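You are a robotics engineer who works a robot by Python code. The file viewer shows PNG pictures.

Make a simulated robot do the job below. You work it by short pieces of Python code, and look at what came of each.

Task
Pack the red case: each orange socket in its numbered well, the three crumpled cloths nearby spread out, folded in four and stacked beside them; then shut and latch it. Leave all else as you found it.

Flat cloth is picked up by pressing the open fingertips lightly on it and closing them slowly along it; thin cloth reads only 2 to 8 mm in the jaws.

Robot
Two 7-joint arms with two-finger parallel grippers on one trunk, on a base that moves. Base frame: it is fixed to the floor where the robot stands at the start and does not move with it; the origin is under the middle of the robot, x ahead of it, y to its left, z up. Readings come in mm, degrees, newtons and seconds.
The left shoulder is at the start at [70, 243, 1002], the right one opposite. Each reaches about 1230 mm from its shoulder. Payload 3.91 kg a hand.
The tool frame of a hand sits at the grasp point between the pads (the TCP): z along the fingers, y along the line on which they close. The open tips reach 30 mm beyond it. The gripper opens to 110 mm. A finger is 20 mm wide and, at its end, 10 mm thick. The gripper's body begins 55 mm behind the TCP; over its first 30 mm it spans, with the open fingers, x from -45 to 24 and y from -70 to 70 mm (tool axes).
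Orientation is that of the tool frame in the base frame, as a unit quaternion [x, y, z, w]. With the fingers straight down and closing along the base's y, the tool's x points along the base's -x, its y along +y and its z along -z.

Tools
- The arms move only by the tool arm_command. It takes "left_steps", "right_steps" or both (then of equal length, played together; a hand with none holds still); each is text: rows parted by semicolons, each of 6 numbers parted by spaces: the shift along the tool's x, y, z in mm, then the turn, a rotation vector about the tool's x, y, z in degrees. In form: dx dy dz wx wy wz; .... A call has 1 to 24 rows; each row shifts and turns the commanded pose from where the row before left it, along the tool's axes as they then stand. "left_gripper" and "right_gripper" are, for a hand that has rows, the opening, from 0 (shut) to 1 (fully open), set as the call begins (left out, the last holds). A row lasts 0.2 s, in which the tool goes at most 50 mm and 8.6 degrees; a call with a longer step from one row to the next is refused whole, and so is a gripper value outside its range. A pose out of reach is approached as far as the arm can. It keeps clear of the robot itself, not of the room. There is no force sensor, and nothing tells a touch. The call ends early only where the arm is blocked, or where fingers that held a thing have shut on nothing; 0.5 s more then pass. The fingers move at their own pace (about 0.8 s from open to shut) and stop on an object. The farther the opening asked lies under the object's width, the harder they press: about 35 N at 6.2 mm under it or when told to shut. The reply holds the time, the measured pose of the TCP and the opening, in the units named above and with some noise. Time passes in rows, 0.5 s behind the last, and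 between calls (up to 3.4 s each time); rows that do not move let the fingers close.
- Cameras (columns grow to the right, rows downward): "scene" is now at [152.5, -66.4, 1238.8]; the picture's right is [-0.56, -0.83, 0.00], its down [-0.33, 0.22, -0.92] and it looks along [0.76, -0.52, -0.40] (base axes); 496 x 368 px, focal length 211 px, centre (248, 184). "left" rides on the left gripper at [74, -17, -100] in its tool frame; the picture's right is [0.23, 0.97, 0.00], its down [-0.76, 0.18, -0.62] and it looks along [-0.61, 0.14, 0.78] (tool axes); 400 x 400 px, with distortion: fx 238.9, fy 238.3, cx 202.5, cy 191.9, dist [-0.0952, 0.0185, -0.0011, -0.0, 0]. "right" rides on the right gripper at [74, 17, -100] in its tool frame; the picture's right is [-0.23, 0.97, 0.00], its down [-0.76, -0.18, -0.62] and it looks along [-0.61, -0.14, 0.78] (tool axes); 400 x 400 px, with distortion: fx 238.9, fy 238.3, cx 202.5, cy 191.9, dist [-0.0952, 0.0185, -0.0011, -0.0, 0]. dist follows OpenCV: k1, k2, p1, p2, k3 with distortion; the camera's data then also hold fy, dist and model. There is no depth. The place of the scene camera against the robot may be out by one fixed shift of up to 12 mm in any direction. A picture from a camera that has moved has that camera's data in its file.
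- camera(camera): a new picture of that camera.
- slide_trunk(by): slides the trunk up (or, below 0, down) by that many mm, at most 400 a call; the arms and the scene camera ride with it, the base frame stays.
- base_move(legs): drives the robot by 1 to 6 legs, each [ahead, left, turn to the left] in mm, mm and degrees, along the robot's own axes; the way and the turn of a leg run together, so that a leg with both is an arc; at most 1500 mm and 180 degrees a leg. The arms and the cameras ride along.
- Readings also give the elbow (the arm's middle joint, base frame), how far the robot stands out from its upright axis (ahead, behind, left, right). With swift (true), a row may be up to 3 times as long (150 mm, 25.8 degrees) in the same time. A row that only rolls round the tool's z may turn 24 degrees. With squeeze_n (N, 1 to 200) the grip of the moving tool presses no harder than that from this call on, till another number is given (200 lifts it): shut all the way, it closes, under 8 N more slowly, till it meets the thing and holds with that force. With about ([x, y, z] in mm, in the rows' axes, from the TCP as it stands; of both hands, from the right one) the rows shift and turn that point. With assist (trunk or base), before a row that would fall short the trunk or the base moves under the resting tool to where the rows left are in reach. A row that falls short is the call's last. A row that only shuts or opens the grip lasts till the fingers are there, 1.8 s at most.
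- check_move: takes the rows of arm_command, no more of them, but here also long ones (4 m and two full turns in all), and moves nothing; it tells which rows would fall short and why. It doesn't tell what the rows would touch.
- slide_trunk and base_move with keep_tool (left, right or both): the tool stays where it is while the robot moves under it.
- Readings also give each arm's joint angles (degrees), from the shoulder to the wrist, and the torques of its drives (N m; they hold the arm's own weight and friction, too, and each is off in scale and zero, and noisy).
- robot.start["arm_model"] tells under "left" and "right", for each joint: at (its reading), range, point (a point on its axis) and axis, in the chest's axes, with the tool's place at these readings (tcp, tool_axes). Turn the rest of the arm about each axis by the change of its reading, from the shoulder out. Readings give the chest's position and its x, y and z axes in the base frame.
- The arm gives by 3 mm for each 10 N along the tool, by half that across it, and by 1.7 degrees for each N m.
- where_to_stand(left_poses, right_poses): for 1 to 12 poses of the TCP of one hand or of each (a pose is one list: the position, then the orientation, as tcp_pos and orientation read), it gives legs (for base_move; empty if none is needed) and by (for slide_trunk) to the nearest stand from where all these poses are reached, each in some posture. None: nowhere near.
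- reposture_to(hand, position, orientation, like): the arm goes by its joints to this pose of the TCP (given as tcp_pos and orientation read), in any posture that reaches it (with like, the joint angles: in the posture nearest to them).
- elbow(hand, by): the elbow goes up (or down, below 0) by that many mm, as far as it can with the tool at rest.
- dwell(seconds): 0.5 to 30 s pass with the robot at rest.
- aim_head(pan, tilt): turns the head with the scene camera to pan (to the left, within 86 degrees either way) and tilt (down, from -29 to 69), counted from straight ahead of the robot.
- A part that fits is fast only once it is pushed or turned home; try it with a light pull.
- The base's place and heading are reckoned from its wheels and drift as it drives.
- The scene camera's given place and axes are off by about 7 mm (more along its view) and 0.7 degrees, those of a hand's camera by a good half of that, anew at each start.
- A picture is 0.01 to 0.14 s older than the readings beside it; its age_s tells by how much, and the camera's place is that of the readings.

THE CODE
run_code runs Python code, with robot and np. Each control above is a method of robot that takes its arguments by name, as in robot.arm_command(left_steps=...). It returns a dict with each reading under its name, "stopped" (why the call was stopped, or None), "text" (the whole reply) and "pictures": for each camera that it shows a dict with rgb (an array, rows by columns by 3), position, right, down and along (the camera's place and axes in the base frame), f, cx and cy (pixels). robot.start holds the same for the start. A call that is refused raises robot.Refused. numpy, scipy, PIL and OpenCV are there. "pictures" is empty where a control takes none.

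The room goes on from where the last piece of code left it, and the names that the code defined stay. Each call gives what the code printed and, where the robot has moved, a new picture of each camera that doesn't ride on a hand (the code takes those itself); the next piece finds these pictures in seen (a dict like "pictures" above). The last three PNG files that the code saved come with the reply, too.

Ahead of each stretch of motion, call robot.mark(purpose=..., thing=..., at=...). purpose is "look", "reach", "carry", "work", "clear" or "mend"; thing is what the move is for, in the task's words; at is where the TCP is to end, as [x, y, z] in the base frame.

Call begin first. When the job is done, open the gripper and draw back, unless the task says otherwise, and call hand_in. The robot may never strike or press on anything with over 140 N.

Request:
begin()

```text
The code runs in /workdir/runs/start0.
time_s: 0.0
left_tcp_pos: [753.7, 10.1, 1047.7]
left_orientation: [0.0, 1.0, 0.0, 0.0]
left_gripper_width: 110.0
left_joint angles: [108.3, 27.9, -88.0, 96.1, -73.0, 98.3, -110.3]
left_joint torques: [64.62, -2.85, 24.95, -1.22, 0.27, -0.06, -0.03]
left_elbow: [540.0, 463.0, 1159.0]
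right_tcp_pos: [646.7, -609.0, 1115.1]
right_orientation: [0.0, 1.0, 0.0, -0.001]
right_gripper_width: 110.0
right_joint angles: [-9.3, 119.0, 18.8, 97.8, 119.2, -93.0, 15.9]
right_joint torques: [24.3, 34.3, 18.65, -6.94, 0.27, -0.28, -0.26]
right_elbow: [149.0, -710.0, 1265.0]
trunk travel left (down, up): [-447.0, 493.0]
robot x, y, heading: [1.9, -0.5, 0.1]
stands out: [810.0, 270.0, 540.0, 810.0]
chest position: [8.5, -3.2, 1001.5]
chest axes: [[1.0, 0.0002, -0.0084], [-0.0002, 1.0, 0.0032], [0.0084, -0.0032, 1.0]]
head pan, tilt: [-34.2, 23.0]
at 0 s; pictures: scene
```

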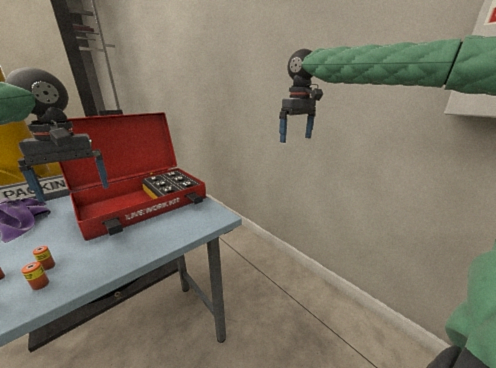

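```python
import json
from PIL import Image
print({k:(v if k not in('pictures','arm_model','text') else '..') for k,v in robot.start.items()})
print(robot.start['arm_model'])
def save(p,name,s=2):
    Image.fromarray(p['rgb']).resize((p['rgb'].shape[1]*s,p['rgb'].shape[0]*s),Image.LANCZOS).save(name)
r=robot.camera(camera='left'); print(r['text']); pl=r['pictures']['left']; save(pl,'l.png')
print({k:v for k,v in pl.items() if k!='rgb'})
r=robot.camera(camera='right'); pr=r['pictures']['right']; save(pr,'r.png')
r=robot.camera(camera='scene'); ps=r['pictures']['scene']; save(ps,'s.png',3)
print({k:v for k,v in ps.items() if k!='rgb'})
```

```text
{'stopped': None, 'text': '..', 'time_s': 0.0, 'left_tcp_pos': [753.7, 10.1, 1047.7], 'left_orientation': [0.0, 1.0, 0.0, 0.0], 'left_gripper_width': 110.0, 'left_joint angles': [108.3, 27.9, -88.0, 96.1, -73.0, 98.3, -110.3], 'left_joint torques': [64.62, -2.85, 24.95, -1.22, 0.27, -0.06, -0.03], 'left_elbow': [540.0, 463.0, 1159.0], 'right_tcp_pos': [646.7, -609.0, 1115.1], 'right_orientation': [0.0, 1.0, 0.0, -0.001], 'right_gripper_width': 110.0, 'right_joint angles': [-9.3, 119.0, 18.8, 97.8, 119.2, -93.0, 15.9], 'right_joint torques': [24.3, 34.3, 18.65, -6.94, 0.27, -0.28, -0.26], 'right_elbow': [149.0, -710.0, 1265.0], 'trunk travel left (down, up)': [-447.0, 493.0], 'robot x, y, heading': [1.9, -0.5, 0.1], 'stands out': [810.0, 270.0, 540.0, 810.0], 'chest position': [8.5, -3.2, 1001.5], 'chest axes': [[1.0, 0.0002, -0.0084], [-0.0002, 1.0, 0.0032], [0.0084, -0.0032, 1.0]], 'head pan, tilt': [-34.2, 23.0], 'pictures': '..', 'arm_model': '..'}
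{'left': {'at': [108.3, 27.95, -87.99, 96.07, -73.01, 98.29, -110.32], 'range': [[-66.0, 170.0], [-23.0, 147.0], [-147.0, 147.0], [2.0, 144.0], [-164.0, 164.0], [-115.0, 115.0], [-172.0, 172.0]], 'point': [[61.5, 159.1, 0.8], [61.5, 245.7, 0.5], [197.2, 321.9, 46.4], [529.9, 466.9, 160.4], [617.0, 332.7, 196.4], [732.8, 18.0, 249.3], [733.7, 17.6, 194.3]], 'axis': [[0.0, -1.0, 0.0032], [-0.3219, 0.003, 0.9468], [-0.8364, -0.4695, -0.2829], [0.3373, -0.0339, -0.9408], [-0.3412, 0.927, -0.1557], [0.9377, 0.3473, 0.013], [-0.0163, 0.0064, 0.9998]], 'slides': [False, False, False, False, False, False, False], 'tcp': [735.9, 16.8, 59.3], 'tool_axes': [[-0.9999, -0.0001, -0.0163], [0.0, 1.0, -0.0064], [0.0163, -0.0064, -0.9998]]}, 'right': {'at': [-9.27, 118.96, 18.76, 97.79, 119.17, -93.03, 15.89], 'range': [[-66.0, 170.0], [-23.0, 147.0], [-147.0, 147.0], [2.0, 144.0], [-164.0, 164.0], [-115.0, 115.0], [-172.0, 172.0]], 'point': [[61.5, -152.7, 1.8], [61.5, -239.3, 2.0], [73.5, -381.0, 80.1], [137.8, -705.8, 267.3], [298.8, -693.5, 296.3], [624.6, -600.8, 318.9], [625.4, -601.1, 263.9]], 'axis': [[0.0, -1.0, 0.0032], [-0.9883, 0.0005, 0.1527], [0.0739, -0.8734, 0.4813], [-0.1914, 0.4613, 0.8664], [0.9597, 0.2731, 0.0666], [0.2731, -0.9619, 0.01], [0.016, -0.0058, -0.9999]], 'slides': [False, False, False, False, False, False, False], 'tcp': [627.6, -601.9, 128.9], 'tool_axes': [[-0.9999, 0.0006, -0.016], [0.0007, 1.0, -0.0058], [0.016, -0.0058, -0.9999]]}}
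taken
{'position': array([ 679.6,   -7.6, 1148.3]), 'right': array([-2.264e-01,  9.741e-01,  3.000e-04]), 'down': array([0.7625, 0.177 , 0.6223]), 'along': array([ 0.6061,  0.141 , -0.7828]), 'f': 238.9, 'cx': 202.5, 'cy': 191.9, 'fy': 238.3, 'dist': array([-0.0952,  0.0185, -0.0011, -0.    ,  0.    ]), 'model': 'radial', 'age_s': 0.029}
{'position': array([ 152.5,  -66.4, 1238.8]), 'right': array([-0.5616, -0.8274,  0.0021]), 'down': array([-0.3315,  0.2227, -0.9168]), 'along': array([ 0.7581, -0.5156, -0.3994]), 'f': 210.7, 'cx': 248.0, 'cy': 184.0, 'age_s': 0.017}
at 0 s; pictures: l.png, r.png, s.png
```

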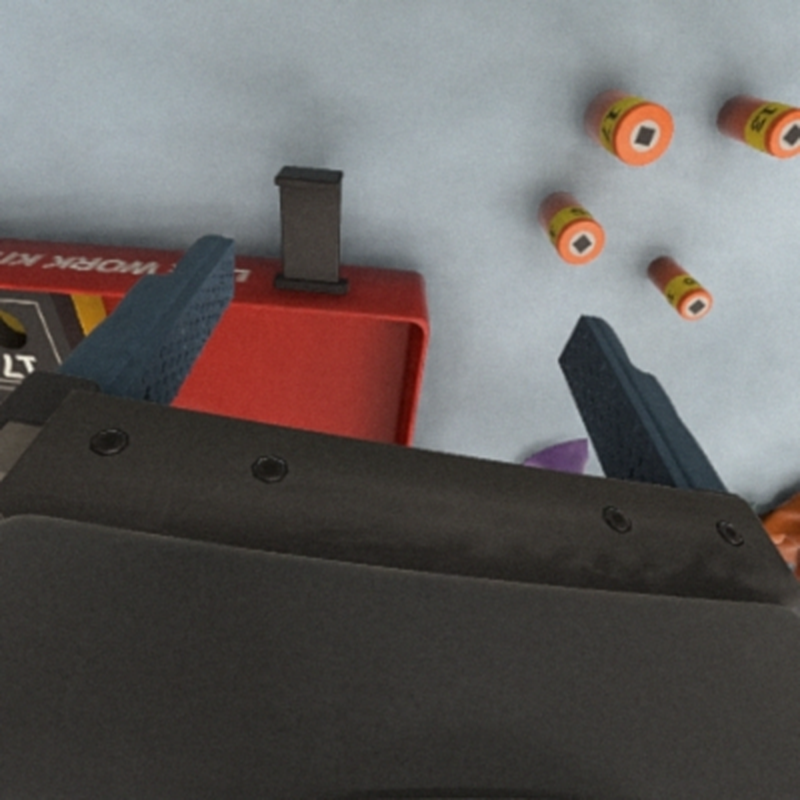

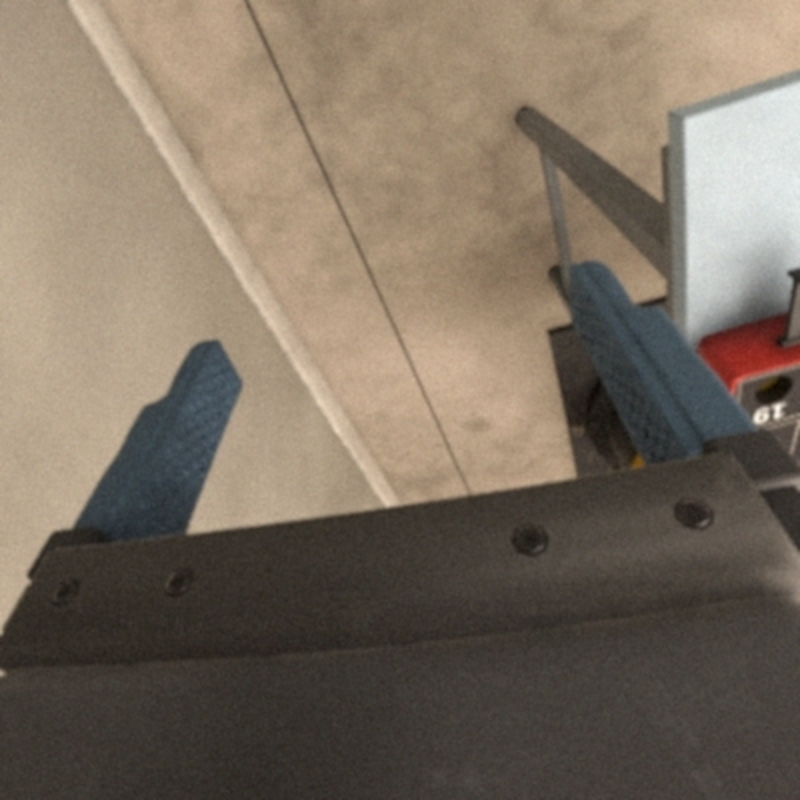

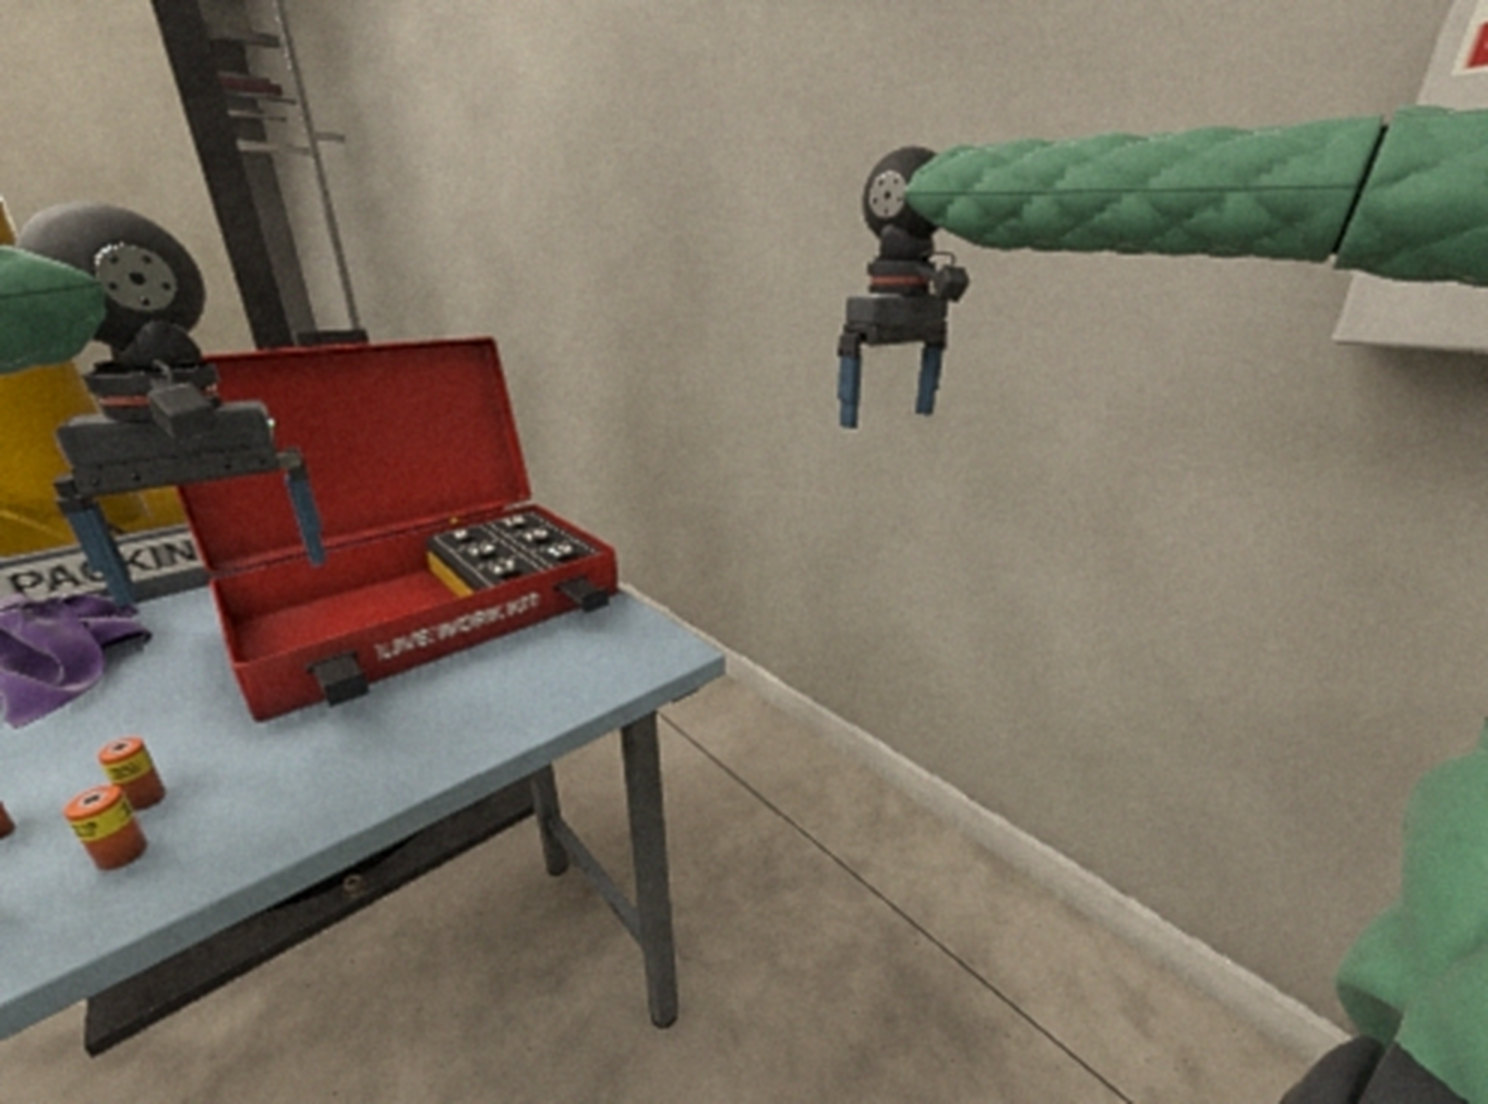

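```python
robot.mark(purpose='look',thing='table with case, sockets and cloths',at=[753.7,10.1,1047.7])
r=robot.aim_head(pan=15,tilt=30); print(r['text'])
ps1=robot.camera(camera='scene')['pictures']['scene']; save(ps1,'s.png',3)
print({k:v for k,v in ps1.items() if k!='rgb'})
ps0=ps; pl0=pl; pr0=pr
```

```text
time_s: 1.6
left_tcp_pos: [753.8, 10.3, 1047.9]
left_orientation: [0.0, 1.0, 0.001, -0.001]
left_gripper_width: 110.0
left_joint angles: [108.3, 27.9, -88.0, 96.0, -73.0, 98.4, -110.3]
left_joint torques: [65.71, -3.43, 24.65, -1.61, 0.26, -0.03, -0.08]
left_elbow: [540.0, 463.0, 1159.0]
right_tcp_pos: [646.5, -609.0, 1115.1]
right_orientation: [0.0, 1.0, 0.001, -0.001]
right_gripper_width: 110.0
right_joint angles: [-9.3, 118.9, 18.8, 97.8, 119.2, -93.1, 15.9]
right_joint torques: [23.16, 34.65, 20.46, -4.9, 0.42, -0.38, -0.19]
right_elbow: [149.0, -710.0, 1265.0]
trunk travel left (down, up): [-447.0, 493.0]
robot x, y, heading: [1.9, -0.5, 0.1]
stands out: [810.0, 270.0, 540.0, 810.0]
chest position: [8.5, -3.2, 1001.5]
chest axes: [[1.0, 0.0002, -0.0084], [-0.0002, 1.0, 0.0032], [0.0084, -0.0032, 1.0]]
head pan, tilt: [15.0, 30.0]
{'position': array([ 164.6,   24.2, 1225.7]), 'right': array([ 0.2596, -0.9657, -0.0053]), 'down': array([-0.49  , -0.127 , -0.8624]), 'along': array([ 0.8322,  0.2265, -0.5061]), 'f': 210.7, 'cx': 248.0, 'cy': 184.0, 'age_s': 0.026}
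at 2 s; pictures: scene, s.png
```

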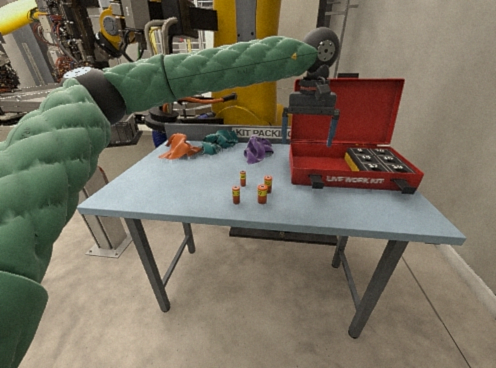

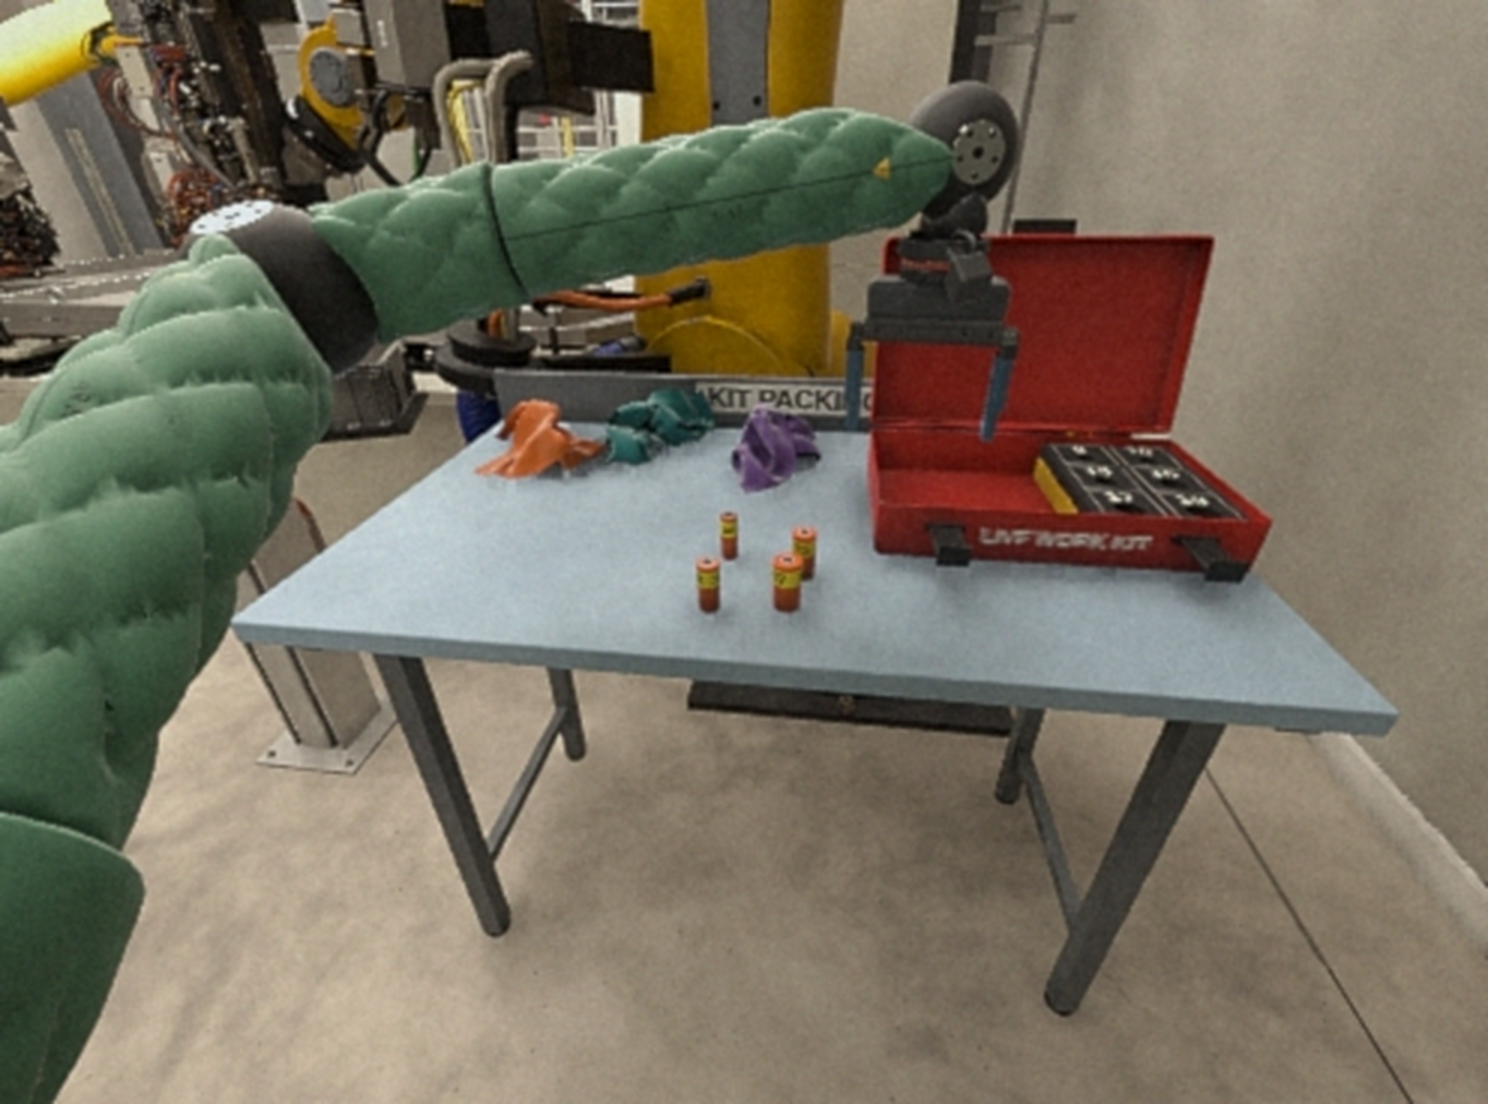

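```python
import cv2
from scipy.spatial.transform import Rotation as Rot
from PIL import ImageDraw
np.set_printoptions(precision=1,suppress=True,linewidth=150)
def Kof(p):
    return np.array([[p['f'],0,p['cx']],[0,p.get('fy',p['f']),p['cy']],[0,0,1.]])
def Rof(p): return np.array([p['right'],p['down'],p['along']],float).T
def ray(p,u,v):
    if 'dist' in p and p['dist'] is not None:
        xy=cv2.undistortPointsIter(np.array([[[u,v]]],float),Kof(p),np.array(p['dist'],float),None,None,(cv2.TERM_CRITERIA_COUNT|cv2.TERM_CRITERIA_EPS,50,1e-9))[0,0]
    else: xy=[(u-p['cx'])/p['f'],(v-p['cy'])/p['f']]
    d=Rof(p)@np.array([xy[0],xy[1],1.]); return np.array(p['position'],float),d/np.linalg.norm(d)
def onz(p,u,v,z):
    o,d=ray(p,u,v); return o+d*(z-o[2])/d[2]
def proj(p,X):
    X=np.atleast_2d(np.array(X,float)); c=(X-p['position'])@Rof(p)
    x=c[:,0]/c[:,2]; y=c[:,1]/c[:,2]
    if 'dist' in p and p['dist'] is not None:
        k1,k2,p1,p2,k3=p['dist']; r2=x*x+y*y; f=1+k1*r2+k2*r2*r2+k3*r2**3
        x,y=x*f+2*p1*x*y+p2*(r2+2*x*x), y*f+p1*(r2+2*y*y)+2*p2*x*y
    return np.stack([p['f']*x+p['cx'],p.get('fy',p['f'])*y+p['cy']],1)
def tri(obs):
    A=np.zeros((3,3));b=np.zeros(3);L=[]
    for p,u,v in obs:
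        o,d=ray(p,u,v);M=np.eye(3)-np.outer(d,d);A+=M;b+=M@o;L.append((o,M))
    X=np.linalg.solve(A,b); return X,[round(float(np.linalg.norm(M@(X-o))),1) for o,M in L]
def crop(p,box,name,s=8,grid=10):
    x0,y0,x1,y1=box
    im=Image.fromarray(p['rgb']).crop(box).resize(((x1-x0)*s,(y1-y0)*s),Image.BICUBIC)
    d=ImageDraw.Draw(im)
    if grid:
        for x in range((x0//grid+1)*grid,x1,grid):
            d.line([((x-x0+.5)*s,0),((x-x0+.5)*s,8)],fill='cyan'); d.text(((x-x0+.5)*s+2,8),str(x),fill='cyan')
        for y in range((y0//grid+1)*grid,y1,grid):
            d.line([(0,(y-y0+.5)*s),(8,(y-y0+.5)*s)],fill='cyan'); d.text((10,(y-y0+.5)*s-5),str(y),fill='cyan')
    im.save(name)
def avgpic(cam,n=6):
    ps=[robot.camera(camera=cam)['pictures'][cam] for i in range(n)]
    p=dict(ps[0]); p['rgb']=np.mean([q['rgb'].astype(float) for q in ps],0).round().astype(np.uint8)
    for k in ['position','right','down','along']: p[k]=np.mean([q[k] for q in ps],0)
    return p
ps1=avgpic('scene'); pl0=avgpic('left')
crop(ps1,(280,65,440,205),'a.png',8)
crop(ps1,(150,115,290,215),'b.png',9)
crop(pl0,(250,20,400,180),'c.png',6)
```

```text
at 2 s; pictures: a.png, b.png, c.png
```

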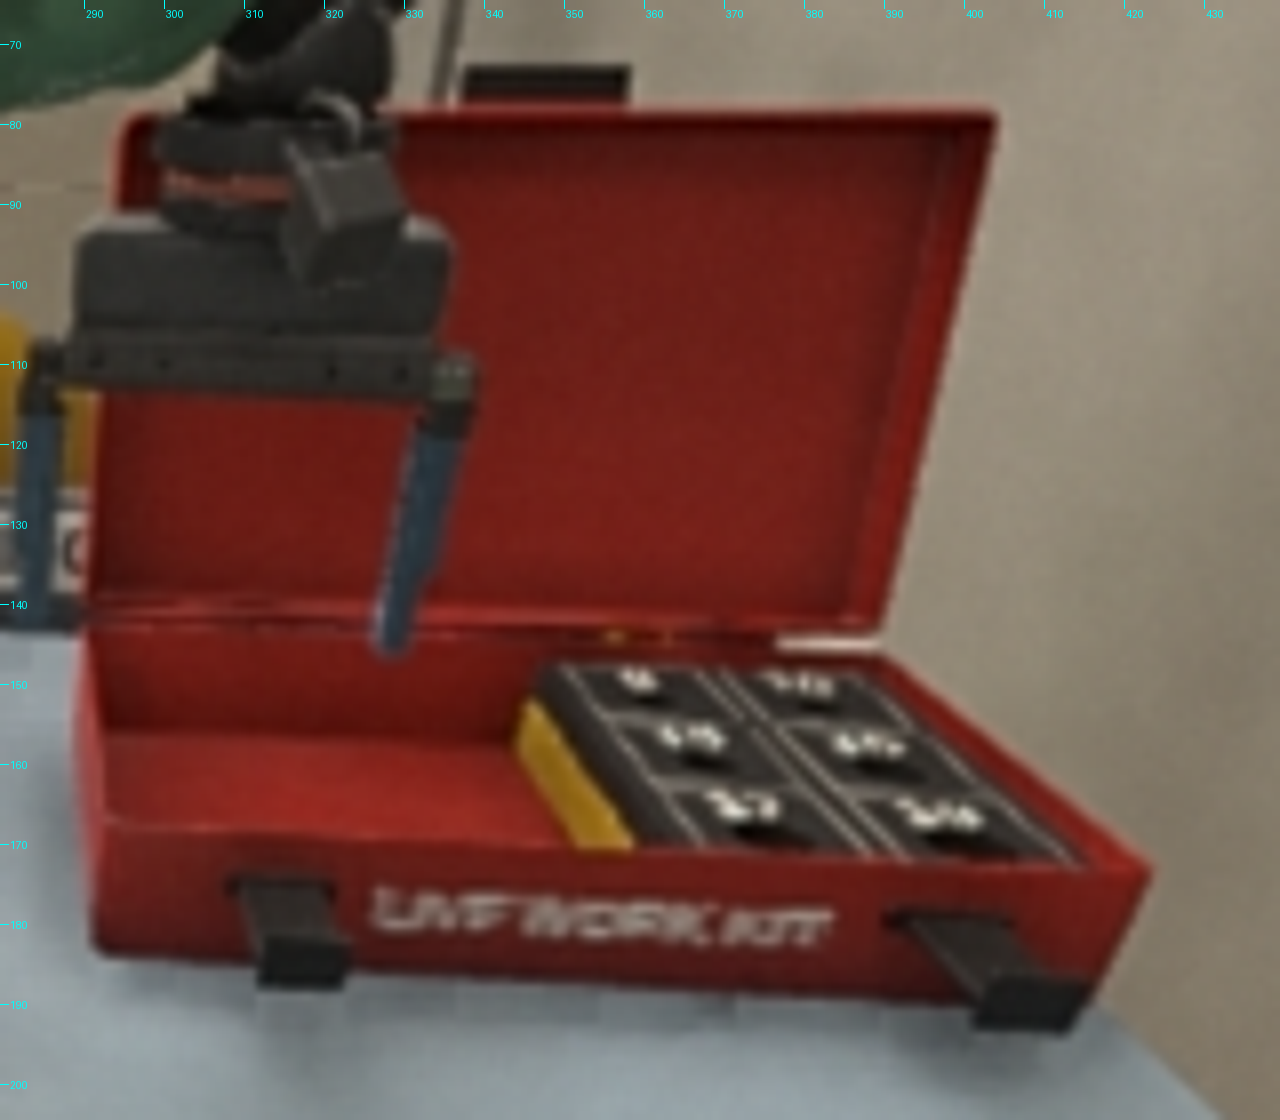

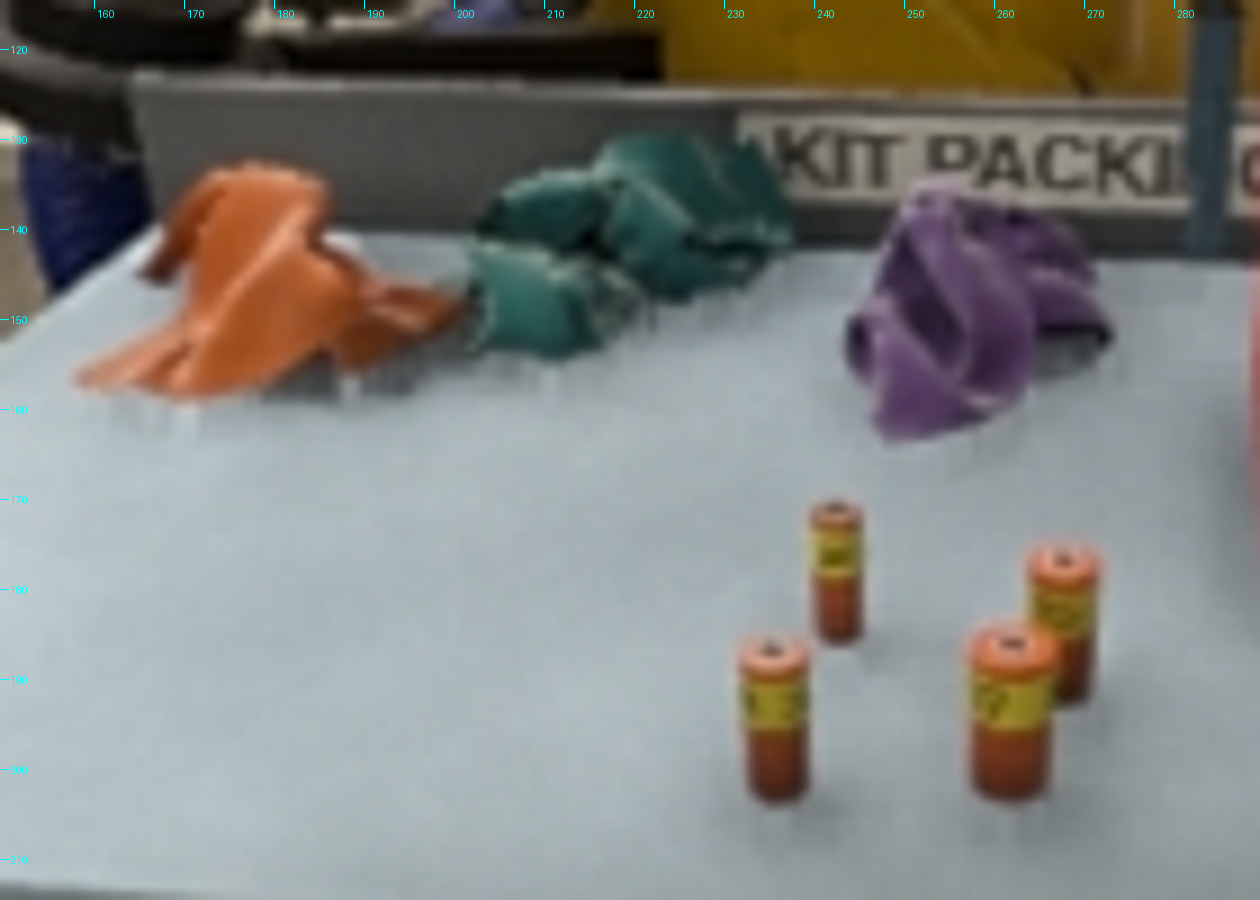

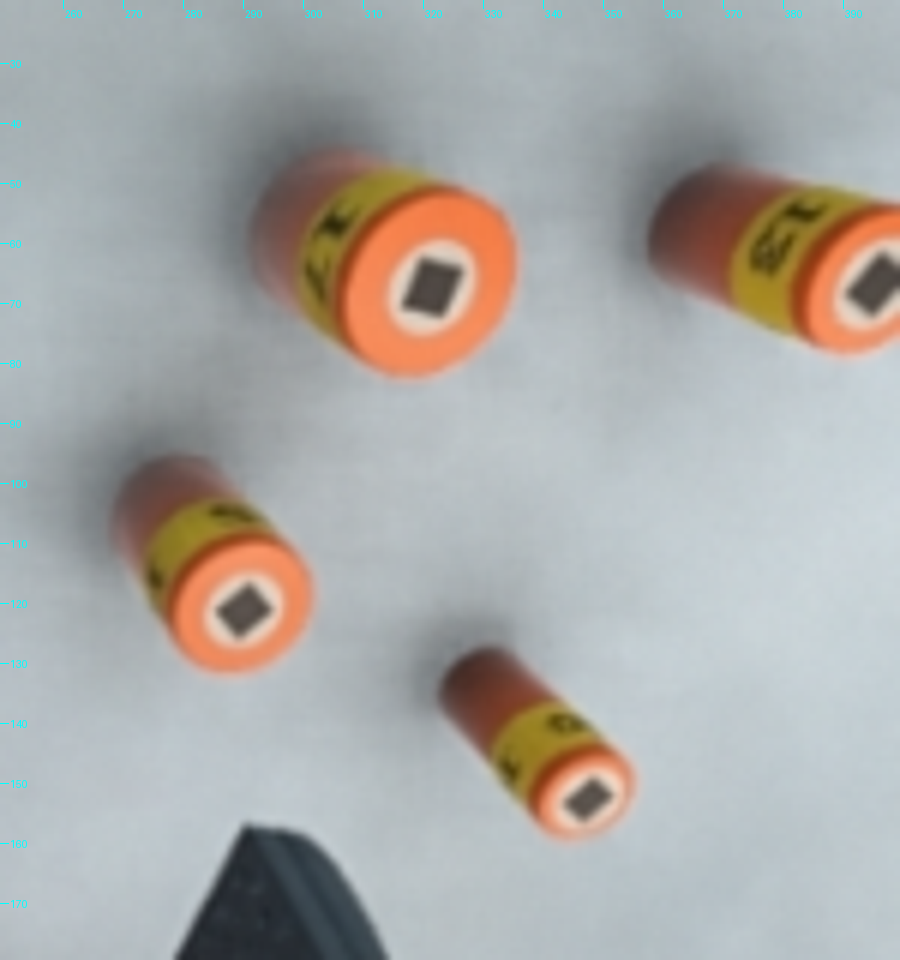

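```python
def c2(box,s,x,y): return (box[0]+x/s-.5, box[1]+y/s-.5)
B=(150,115);C=(250,20);A=(280,65)
S={'17':((1012,643),(433,286)),'13':((771,650),(878,284)),'15':((1064,558),(244,610)),'10':((836,509),(588,800))}
for k,(a,b) in S.items():
    X,e=tri([(ps1,*c2(B,9,*a)),(pl0,*c2(C,6,*b))]); print(k,X,e)
    for z in (840,850,860): print('   ',z,onz(ps1,*c2(B,9,*a),z))
# case front-left top corner
print(tri([(ps1,*c2(A,8,100,822)),(pl0,213,159)]))
print(tri([(ps1,*c2(A,8,1150,870)),(pr0,366,189)]))
print('table corner',tri([(ps1,1396/3,712/3),(pr0,340,57),(ps0,724/3,655/3)]))
crop(pl0,(0,60,230,230),'c.png',5)
crop(pr0,(300,20,400,250),'a.png',5)
```

```text
17 [695.5 121.1 899.8] [5.2, 5.2]
    840 [798.1 145.2 840. ]
    850 [781.6 142.1 850. ]
    860 [765.2 139.  860. ]
13 [674.  198.6 896.9] [5.4, 5.4]
    840 [769.  235.9 840. ]
    850 [753.4 230.4 850. ]
    860 [737.7 224.9 860. ]
15 [754.8 114.2 901.4] [5.7, 5.7]
    840 [872.9 138.2 840. ]
    850 [854.5 135.2 850. ]
    860 [836.2 132.3 860. ]
10 [776.4 205.8 897.3] [6.2, 6.2]
    840 [892.9 245.6 840. ]
    850 [874.1 239.9 850. ]
    860 [855.2 234.1 860. ]
(array([811.3,  42. , 917.4]), [6.8, 6.8])
(array([ 884.3, -364.2,  903.7]), [9.1, 9.1])
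table corner (array([ 675.8, -400.8,  837.2]), [5.5, 10.2, 5.2])
at 2 s; pictures: c.png, a.png
```

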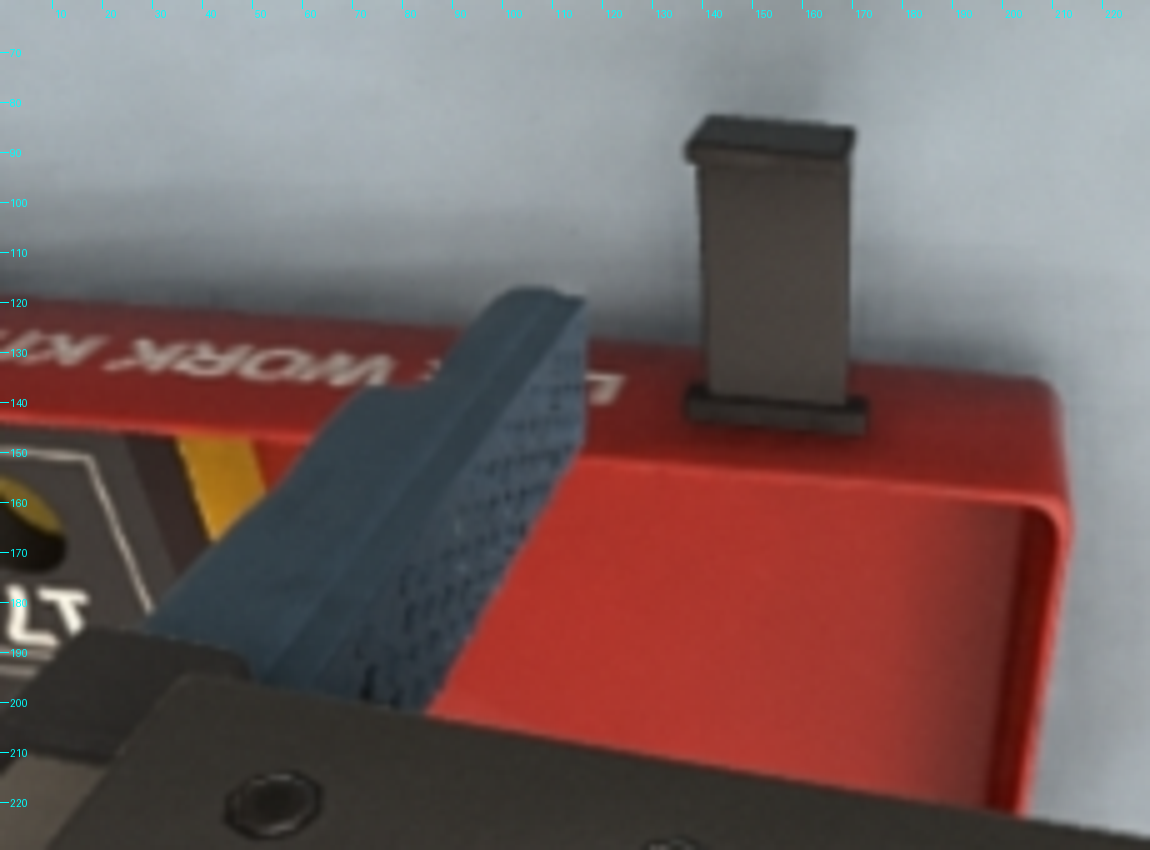

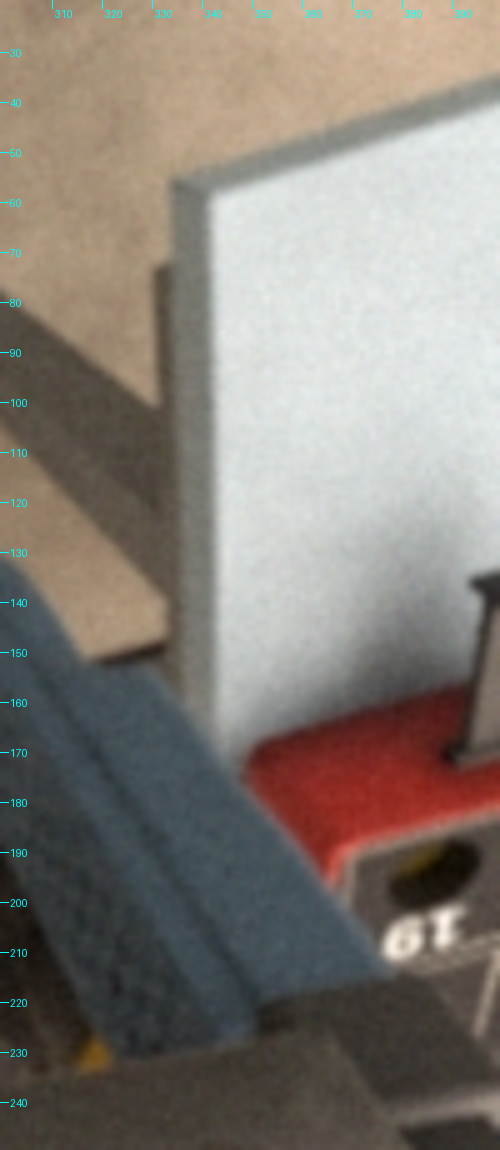

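```python
ZT=840.
for n,(u,v) in {'FL':(233,622),'FR':(1396,712),'BL':(500,421),'Bmid':(860,431),'orange':(535,455),'green':(660,440),'purple':(770,465),'caseFL':(877,550),'caseFR':(1240,573)}.items():
    print(n,onz(ps1,u/3-.33,v/3-.33,ZT))
def topdown(p,z,xr,yr,s=1.0,name=None,grid=50,ret=False):
    # up = +x, left = +y
    xs=np.arange(xr[1],xr[0],-1/s); ys=np.arange(yr[1],yr[0],-1/s)
    XX,YY=np.meshgrid(xs,ys,indexing='ij')
    P=np.stack([XX.ravel(),YY.ravel(),np.full(XX.size,z)],1)
    uv=proj(p,P); c=(P-p['position'])@Rof(p)
    bad=(c[:,2]<=1)|(np.hypot(c[:,0],c[:,1])/np.maximum(c[:,2],1e-6)>1.6)
    uv[bad]=-10
    im=cv2.remap(p['rgb'],uv[:,0].reshape(XX.shape).astype(np.float32),uv[:,1].reshape(XX.shape).astype(np.float32),cv2.INTER_CUBIC)
    I=Image.fromarray(im); d=ImageDraw.Draw(I,'RGBA')
    if grid:
        for x in range(int(np.ceil(xr[0]/grid))*grid,int(xr[1]),grid):
            d.line([(0,(xr[1]-x)*s),(I.width,(xr[1]-x)*s)],fill=(0,255,255,70)); d.text((2,(xr[1]-x)*s),str(x),fill='yellow')
        for y in range(int(np.ceil(yr[0]/grid))*grid,int(yr[1]),grid):
            d.line([((yr[1]-y)*s,0),((yr[1]-y)*s,I.height)],fill=(0,255,255,70)); d.text(((yr[1]-y)*s+2,2),str(y),fill='yellow')
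    if name: I.save(name)
    if ret: return im
topdown(ps1,ZT,(450,1350),(-500,950),1.0,'a.png')
for tip in ([753.7,10.1+60,1017.7],[753.7,10.1-60,1017.7]): print(proj(ps1,tip))
```

```text
FL [532.5 668.  840. ]
FR [ 681.5 -399.4  840. ]
BL [1157.4  771.   840. ]
Bmid [1267.5  109.5  840. ]
orange [1019.9  614.2  840. ]
green [1136.3  440.4  840. ]
purple [1074.   229.9  840. ]
caseFL [845.9  43.7 840. ]
caseFR [ 896.5 -358.8  840. ]
[[286.1 144. ]]
[[330.1 147.6]]
at 2 s; pictures: a.png
```

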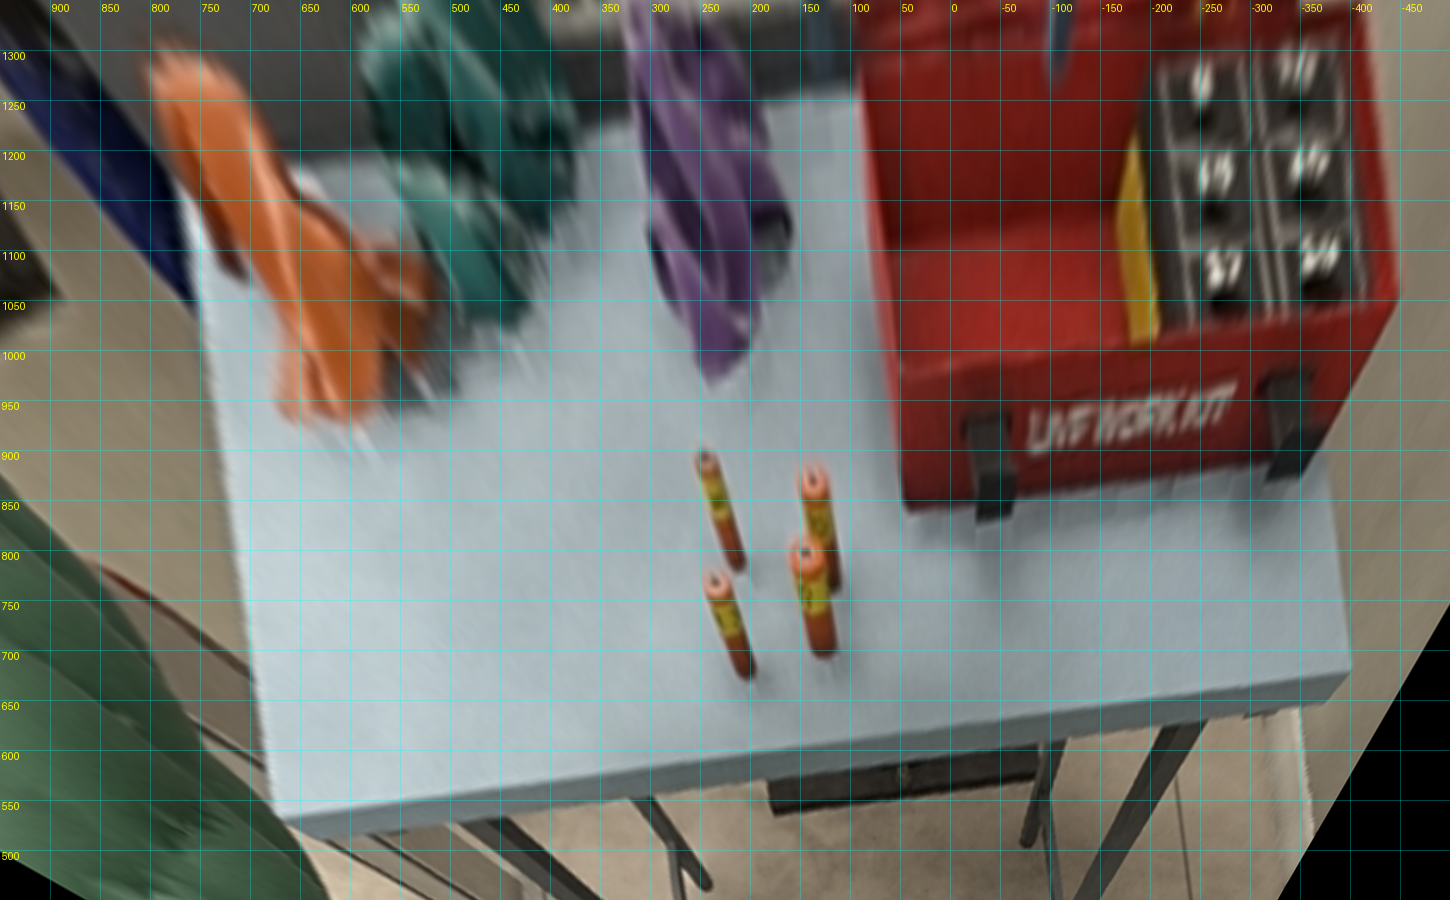

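```python
print('wall',onz(ps0,722/3,660/3,0),onz(ps0,1330/3,1045/3,0))
print('post',onz(ps1,260/3,765/3,0),onz(ps1,355/3,772/3,0))
print('legs',onz(ps1,497/3,930/3,0),onz(ps1,1062/3,1005/3,0))
robot.mark(purpose='reach',thing='red case and sockets (stand square to the table)',at=[938,-302,1115])
r=robot.base_move(legs=[[227,196,8]]); print(r['text'])
pr1=avgpic('right',4); pl1=avgpic('left',4)
save(pr1,'r.png');save(pl1,'l.png')
```

```text
wall [ 1758.6 -1066.      0. ] [  129.  -1301.3     0. ]
post [ 888.8 1451.7    0. ] [ 930.7 1209.6    0. ]
legs [690.7 658.7   0. ] [ 829.9 -356.9    0. ]
time_s: 4.3
left_tcp_pos: [966.6, 321.4, 1048.9]
left_orientation: [-0.065, 0.998, 0.001, 0.0]
left_gripper_width: 110.0
left_joint angles: [108.4, 27.9, -88.0, 96.1, -73.0, 98.4, -110.2]
left_joint torques: [64.48, -1.16, 23.93, -0.98, 0.21, 0.12, 0.05]
left_elbow: [696.1, 744.0, 1160.0]
right_tcp_pos: [941.3, -306.6, 1114.9]
right_orientation: [-0.065, 0.998, 0.002, -0.001]
right_gripper_width: 110.0
right_joint angles: [-9.1, 118.8, 18.7, 97.8, 119.2, -93.1, 15.8]
right_joint torques: [23.14, 35.69, 19.61, -5.4, 0.41, -0.13, -0.16]
right_elbow: [461.0, -471.0, 1264.0]
trunk travel left (down, up): [-447.0, 493.0]
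robot x, y, heading: [222.3, 211.1, 7.6]
stands out: [810.0, 270.0, 540.0, 810.0]
chest position: [230.2, 211.7, 1001.5]
chest axes: [[0.9914, 0.1309, -0.008], [-0.1309, 0.9914, 0.0039], [0.0084, -0.0028, 1.0]]
head pan, tilt: [15.0, 30.0]
at 4 s; pictures: scene, r.png, l.png
```

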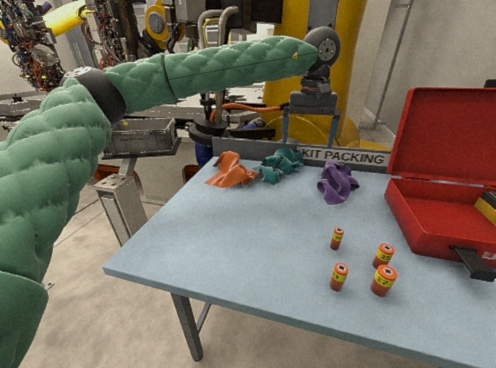

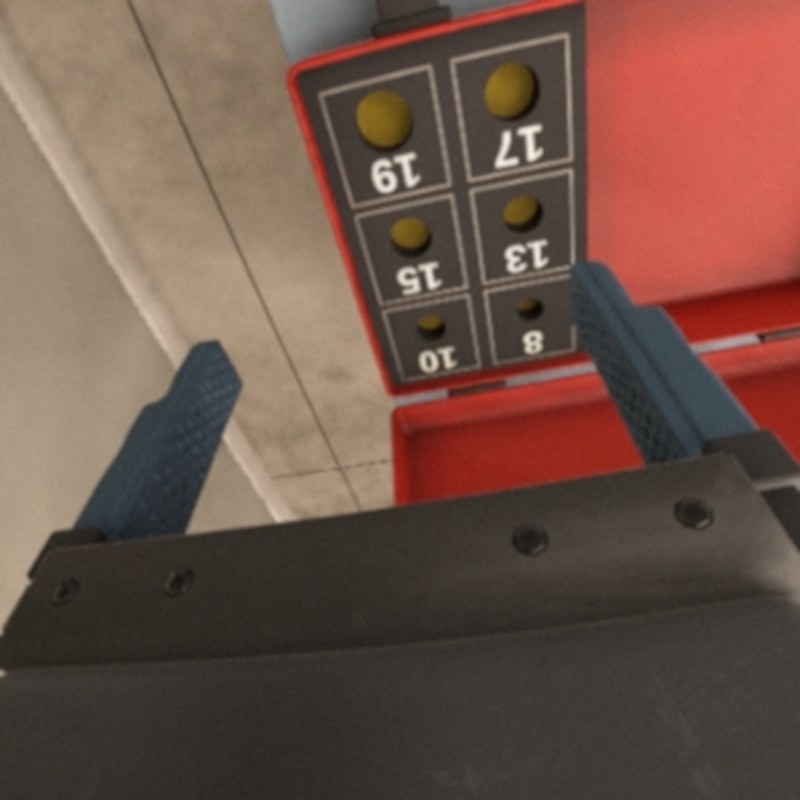

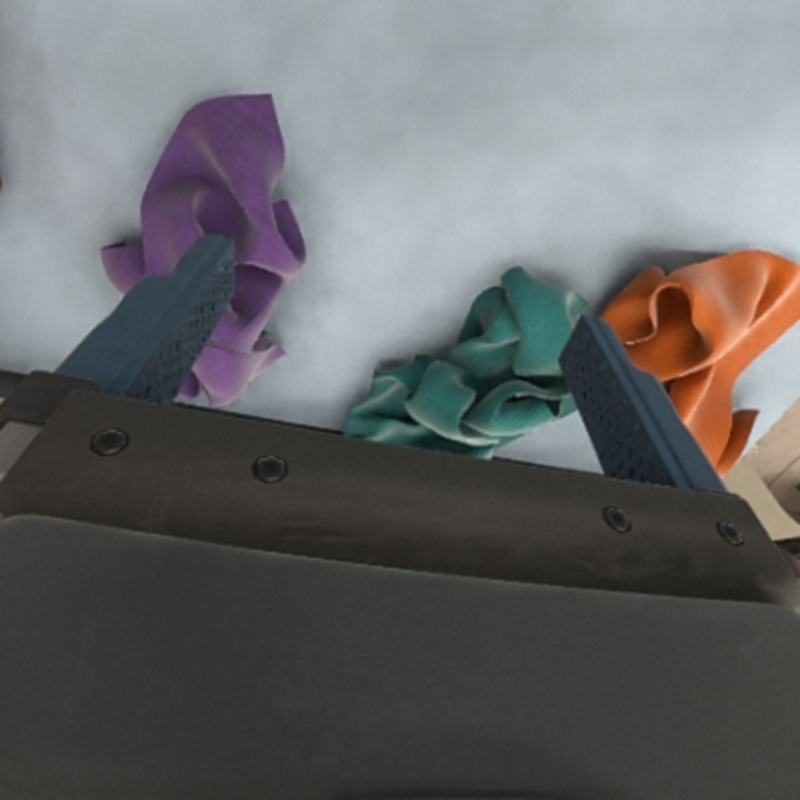

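```python
ps2=avgpic('scene',4)
robot.mark(purpose='look',thing='sockets and wells',at=[941,-307,1115])
r=robot.aim_head(pan=-22,tilt=36); last=r
ps3=avgpic('scene',6); save(ps3,'s.png',3)
crop(pr1,(130,0,310,210),'a.png',5)
```

```text
at 6 s; pictures: scene, s.png, a.png
```

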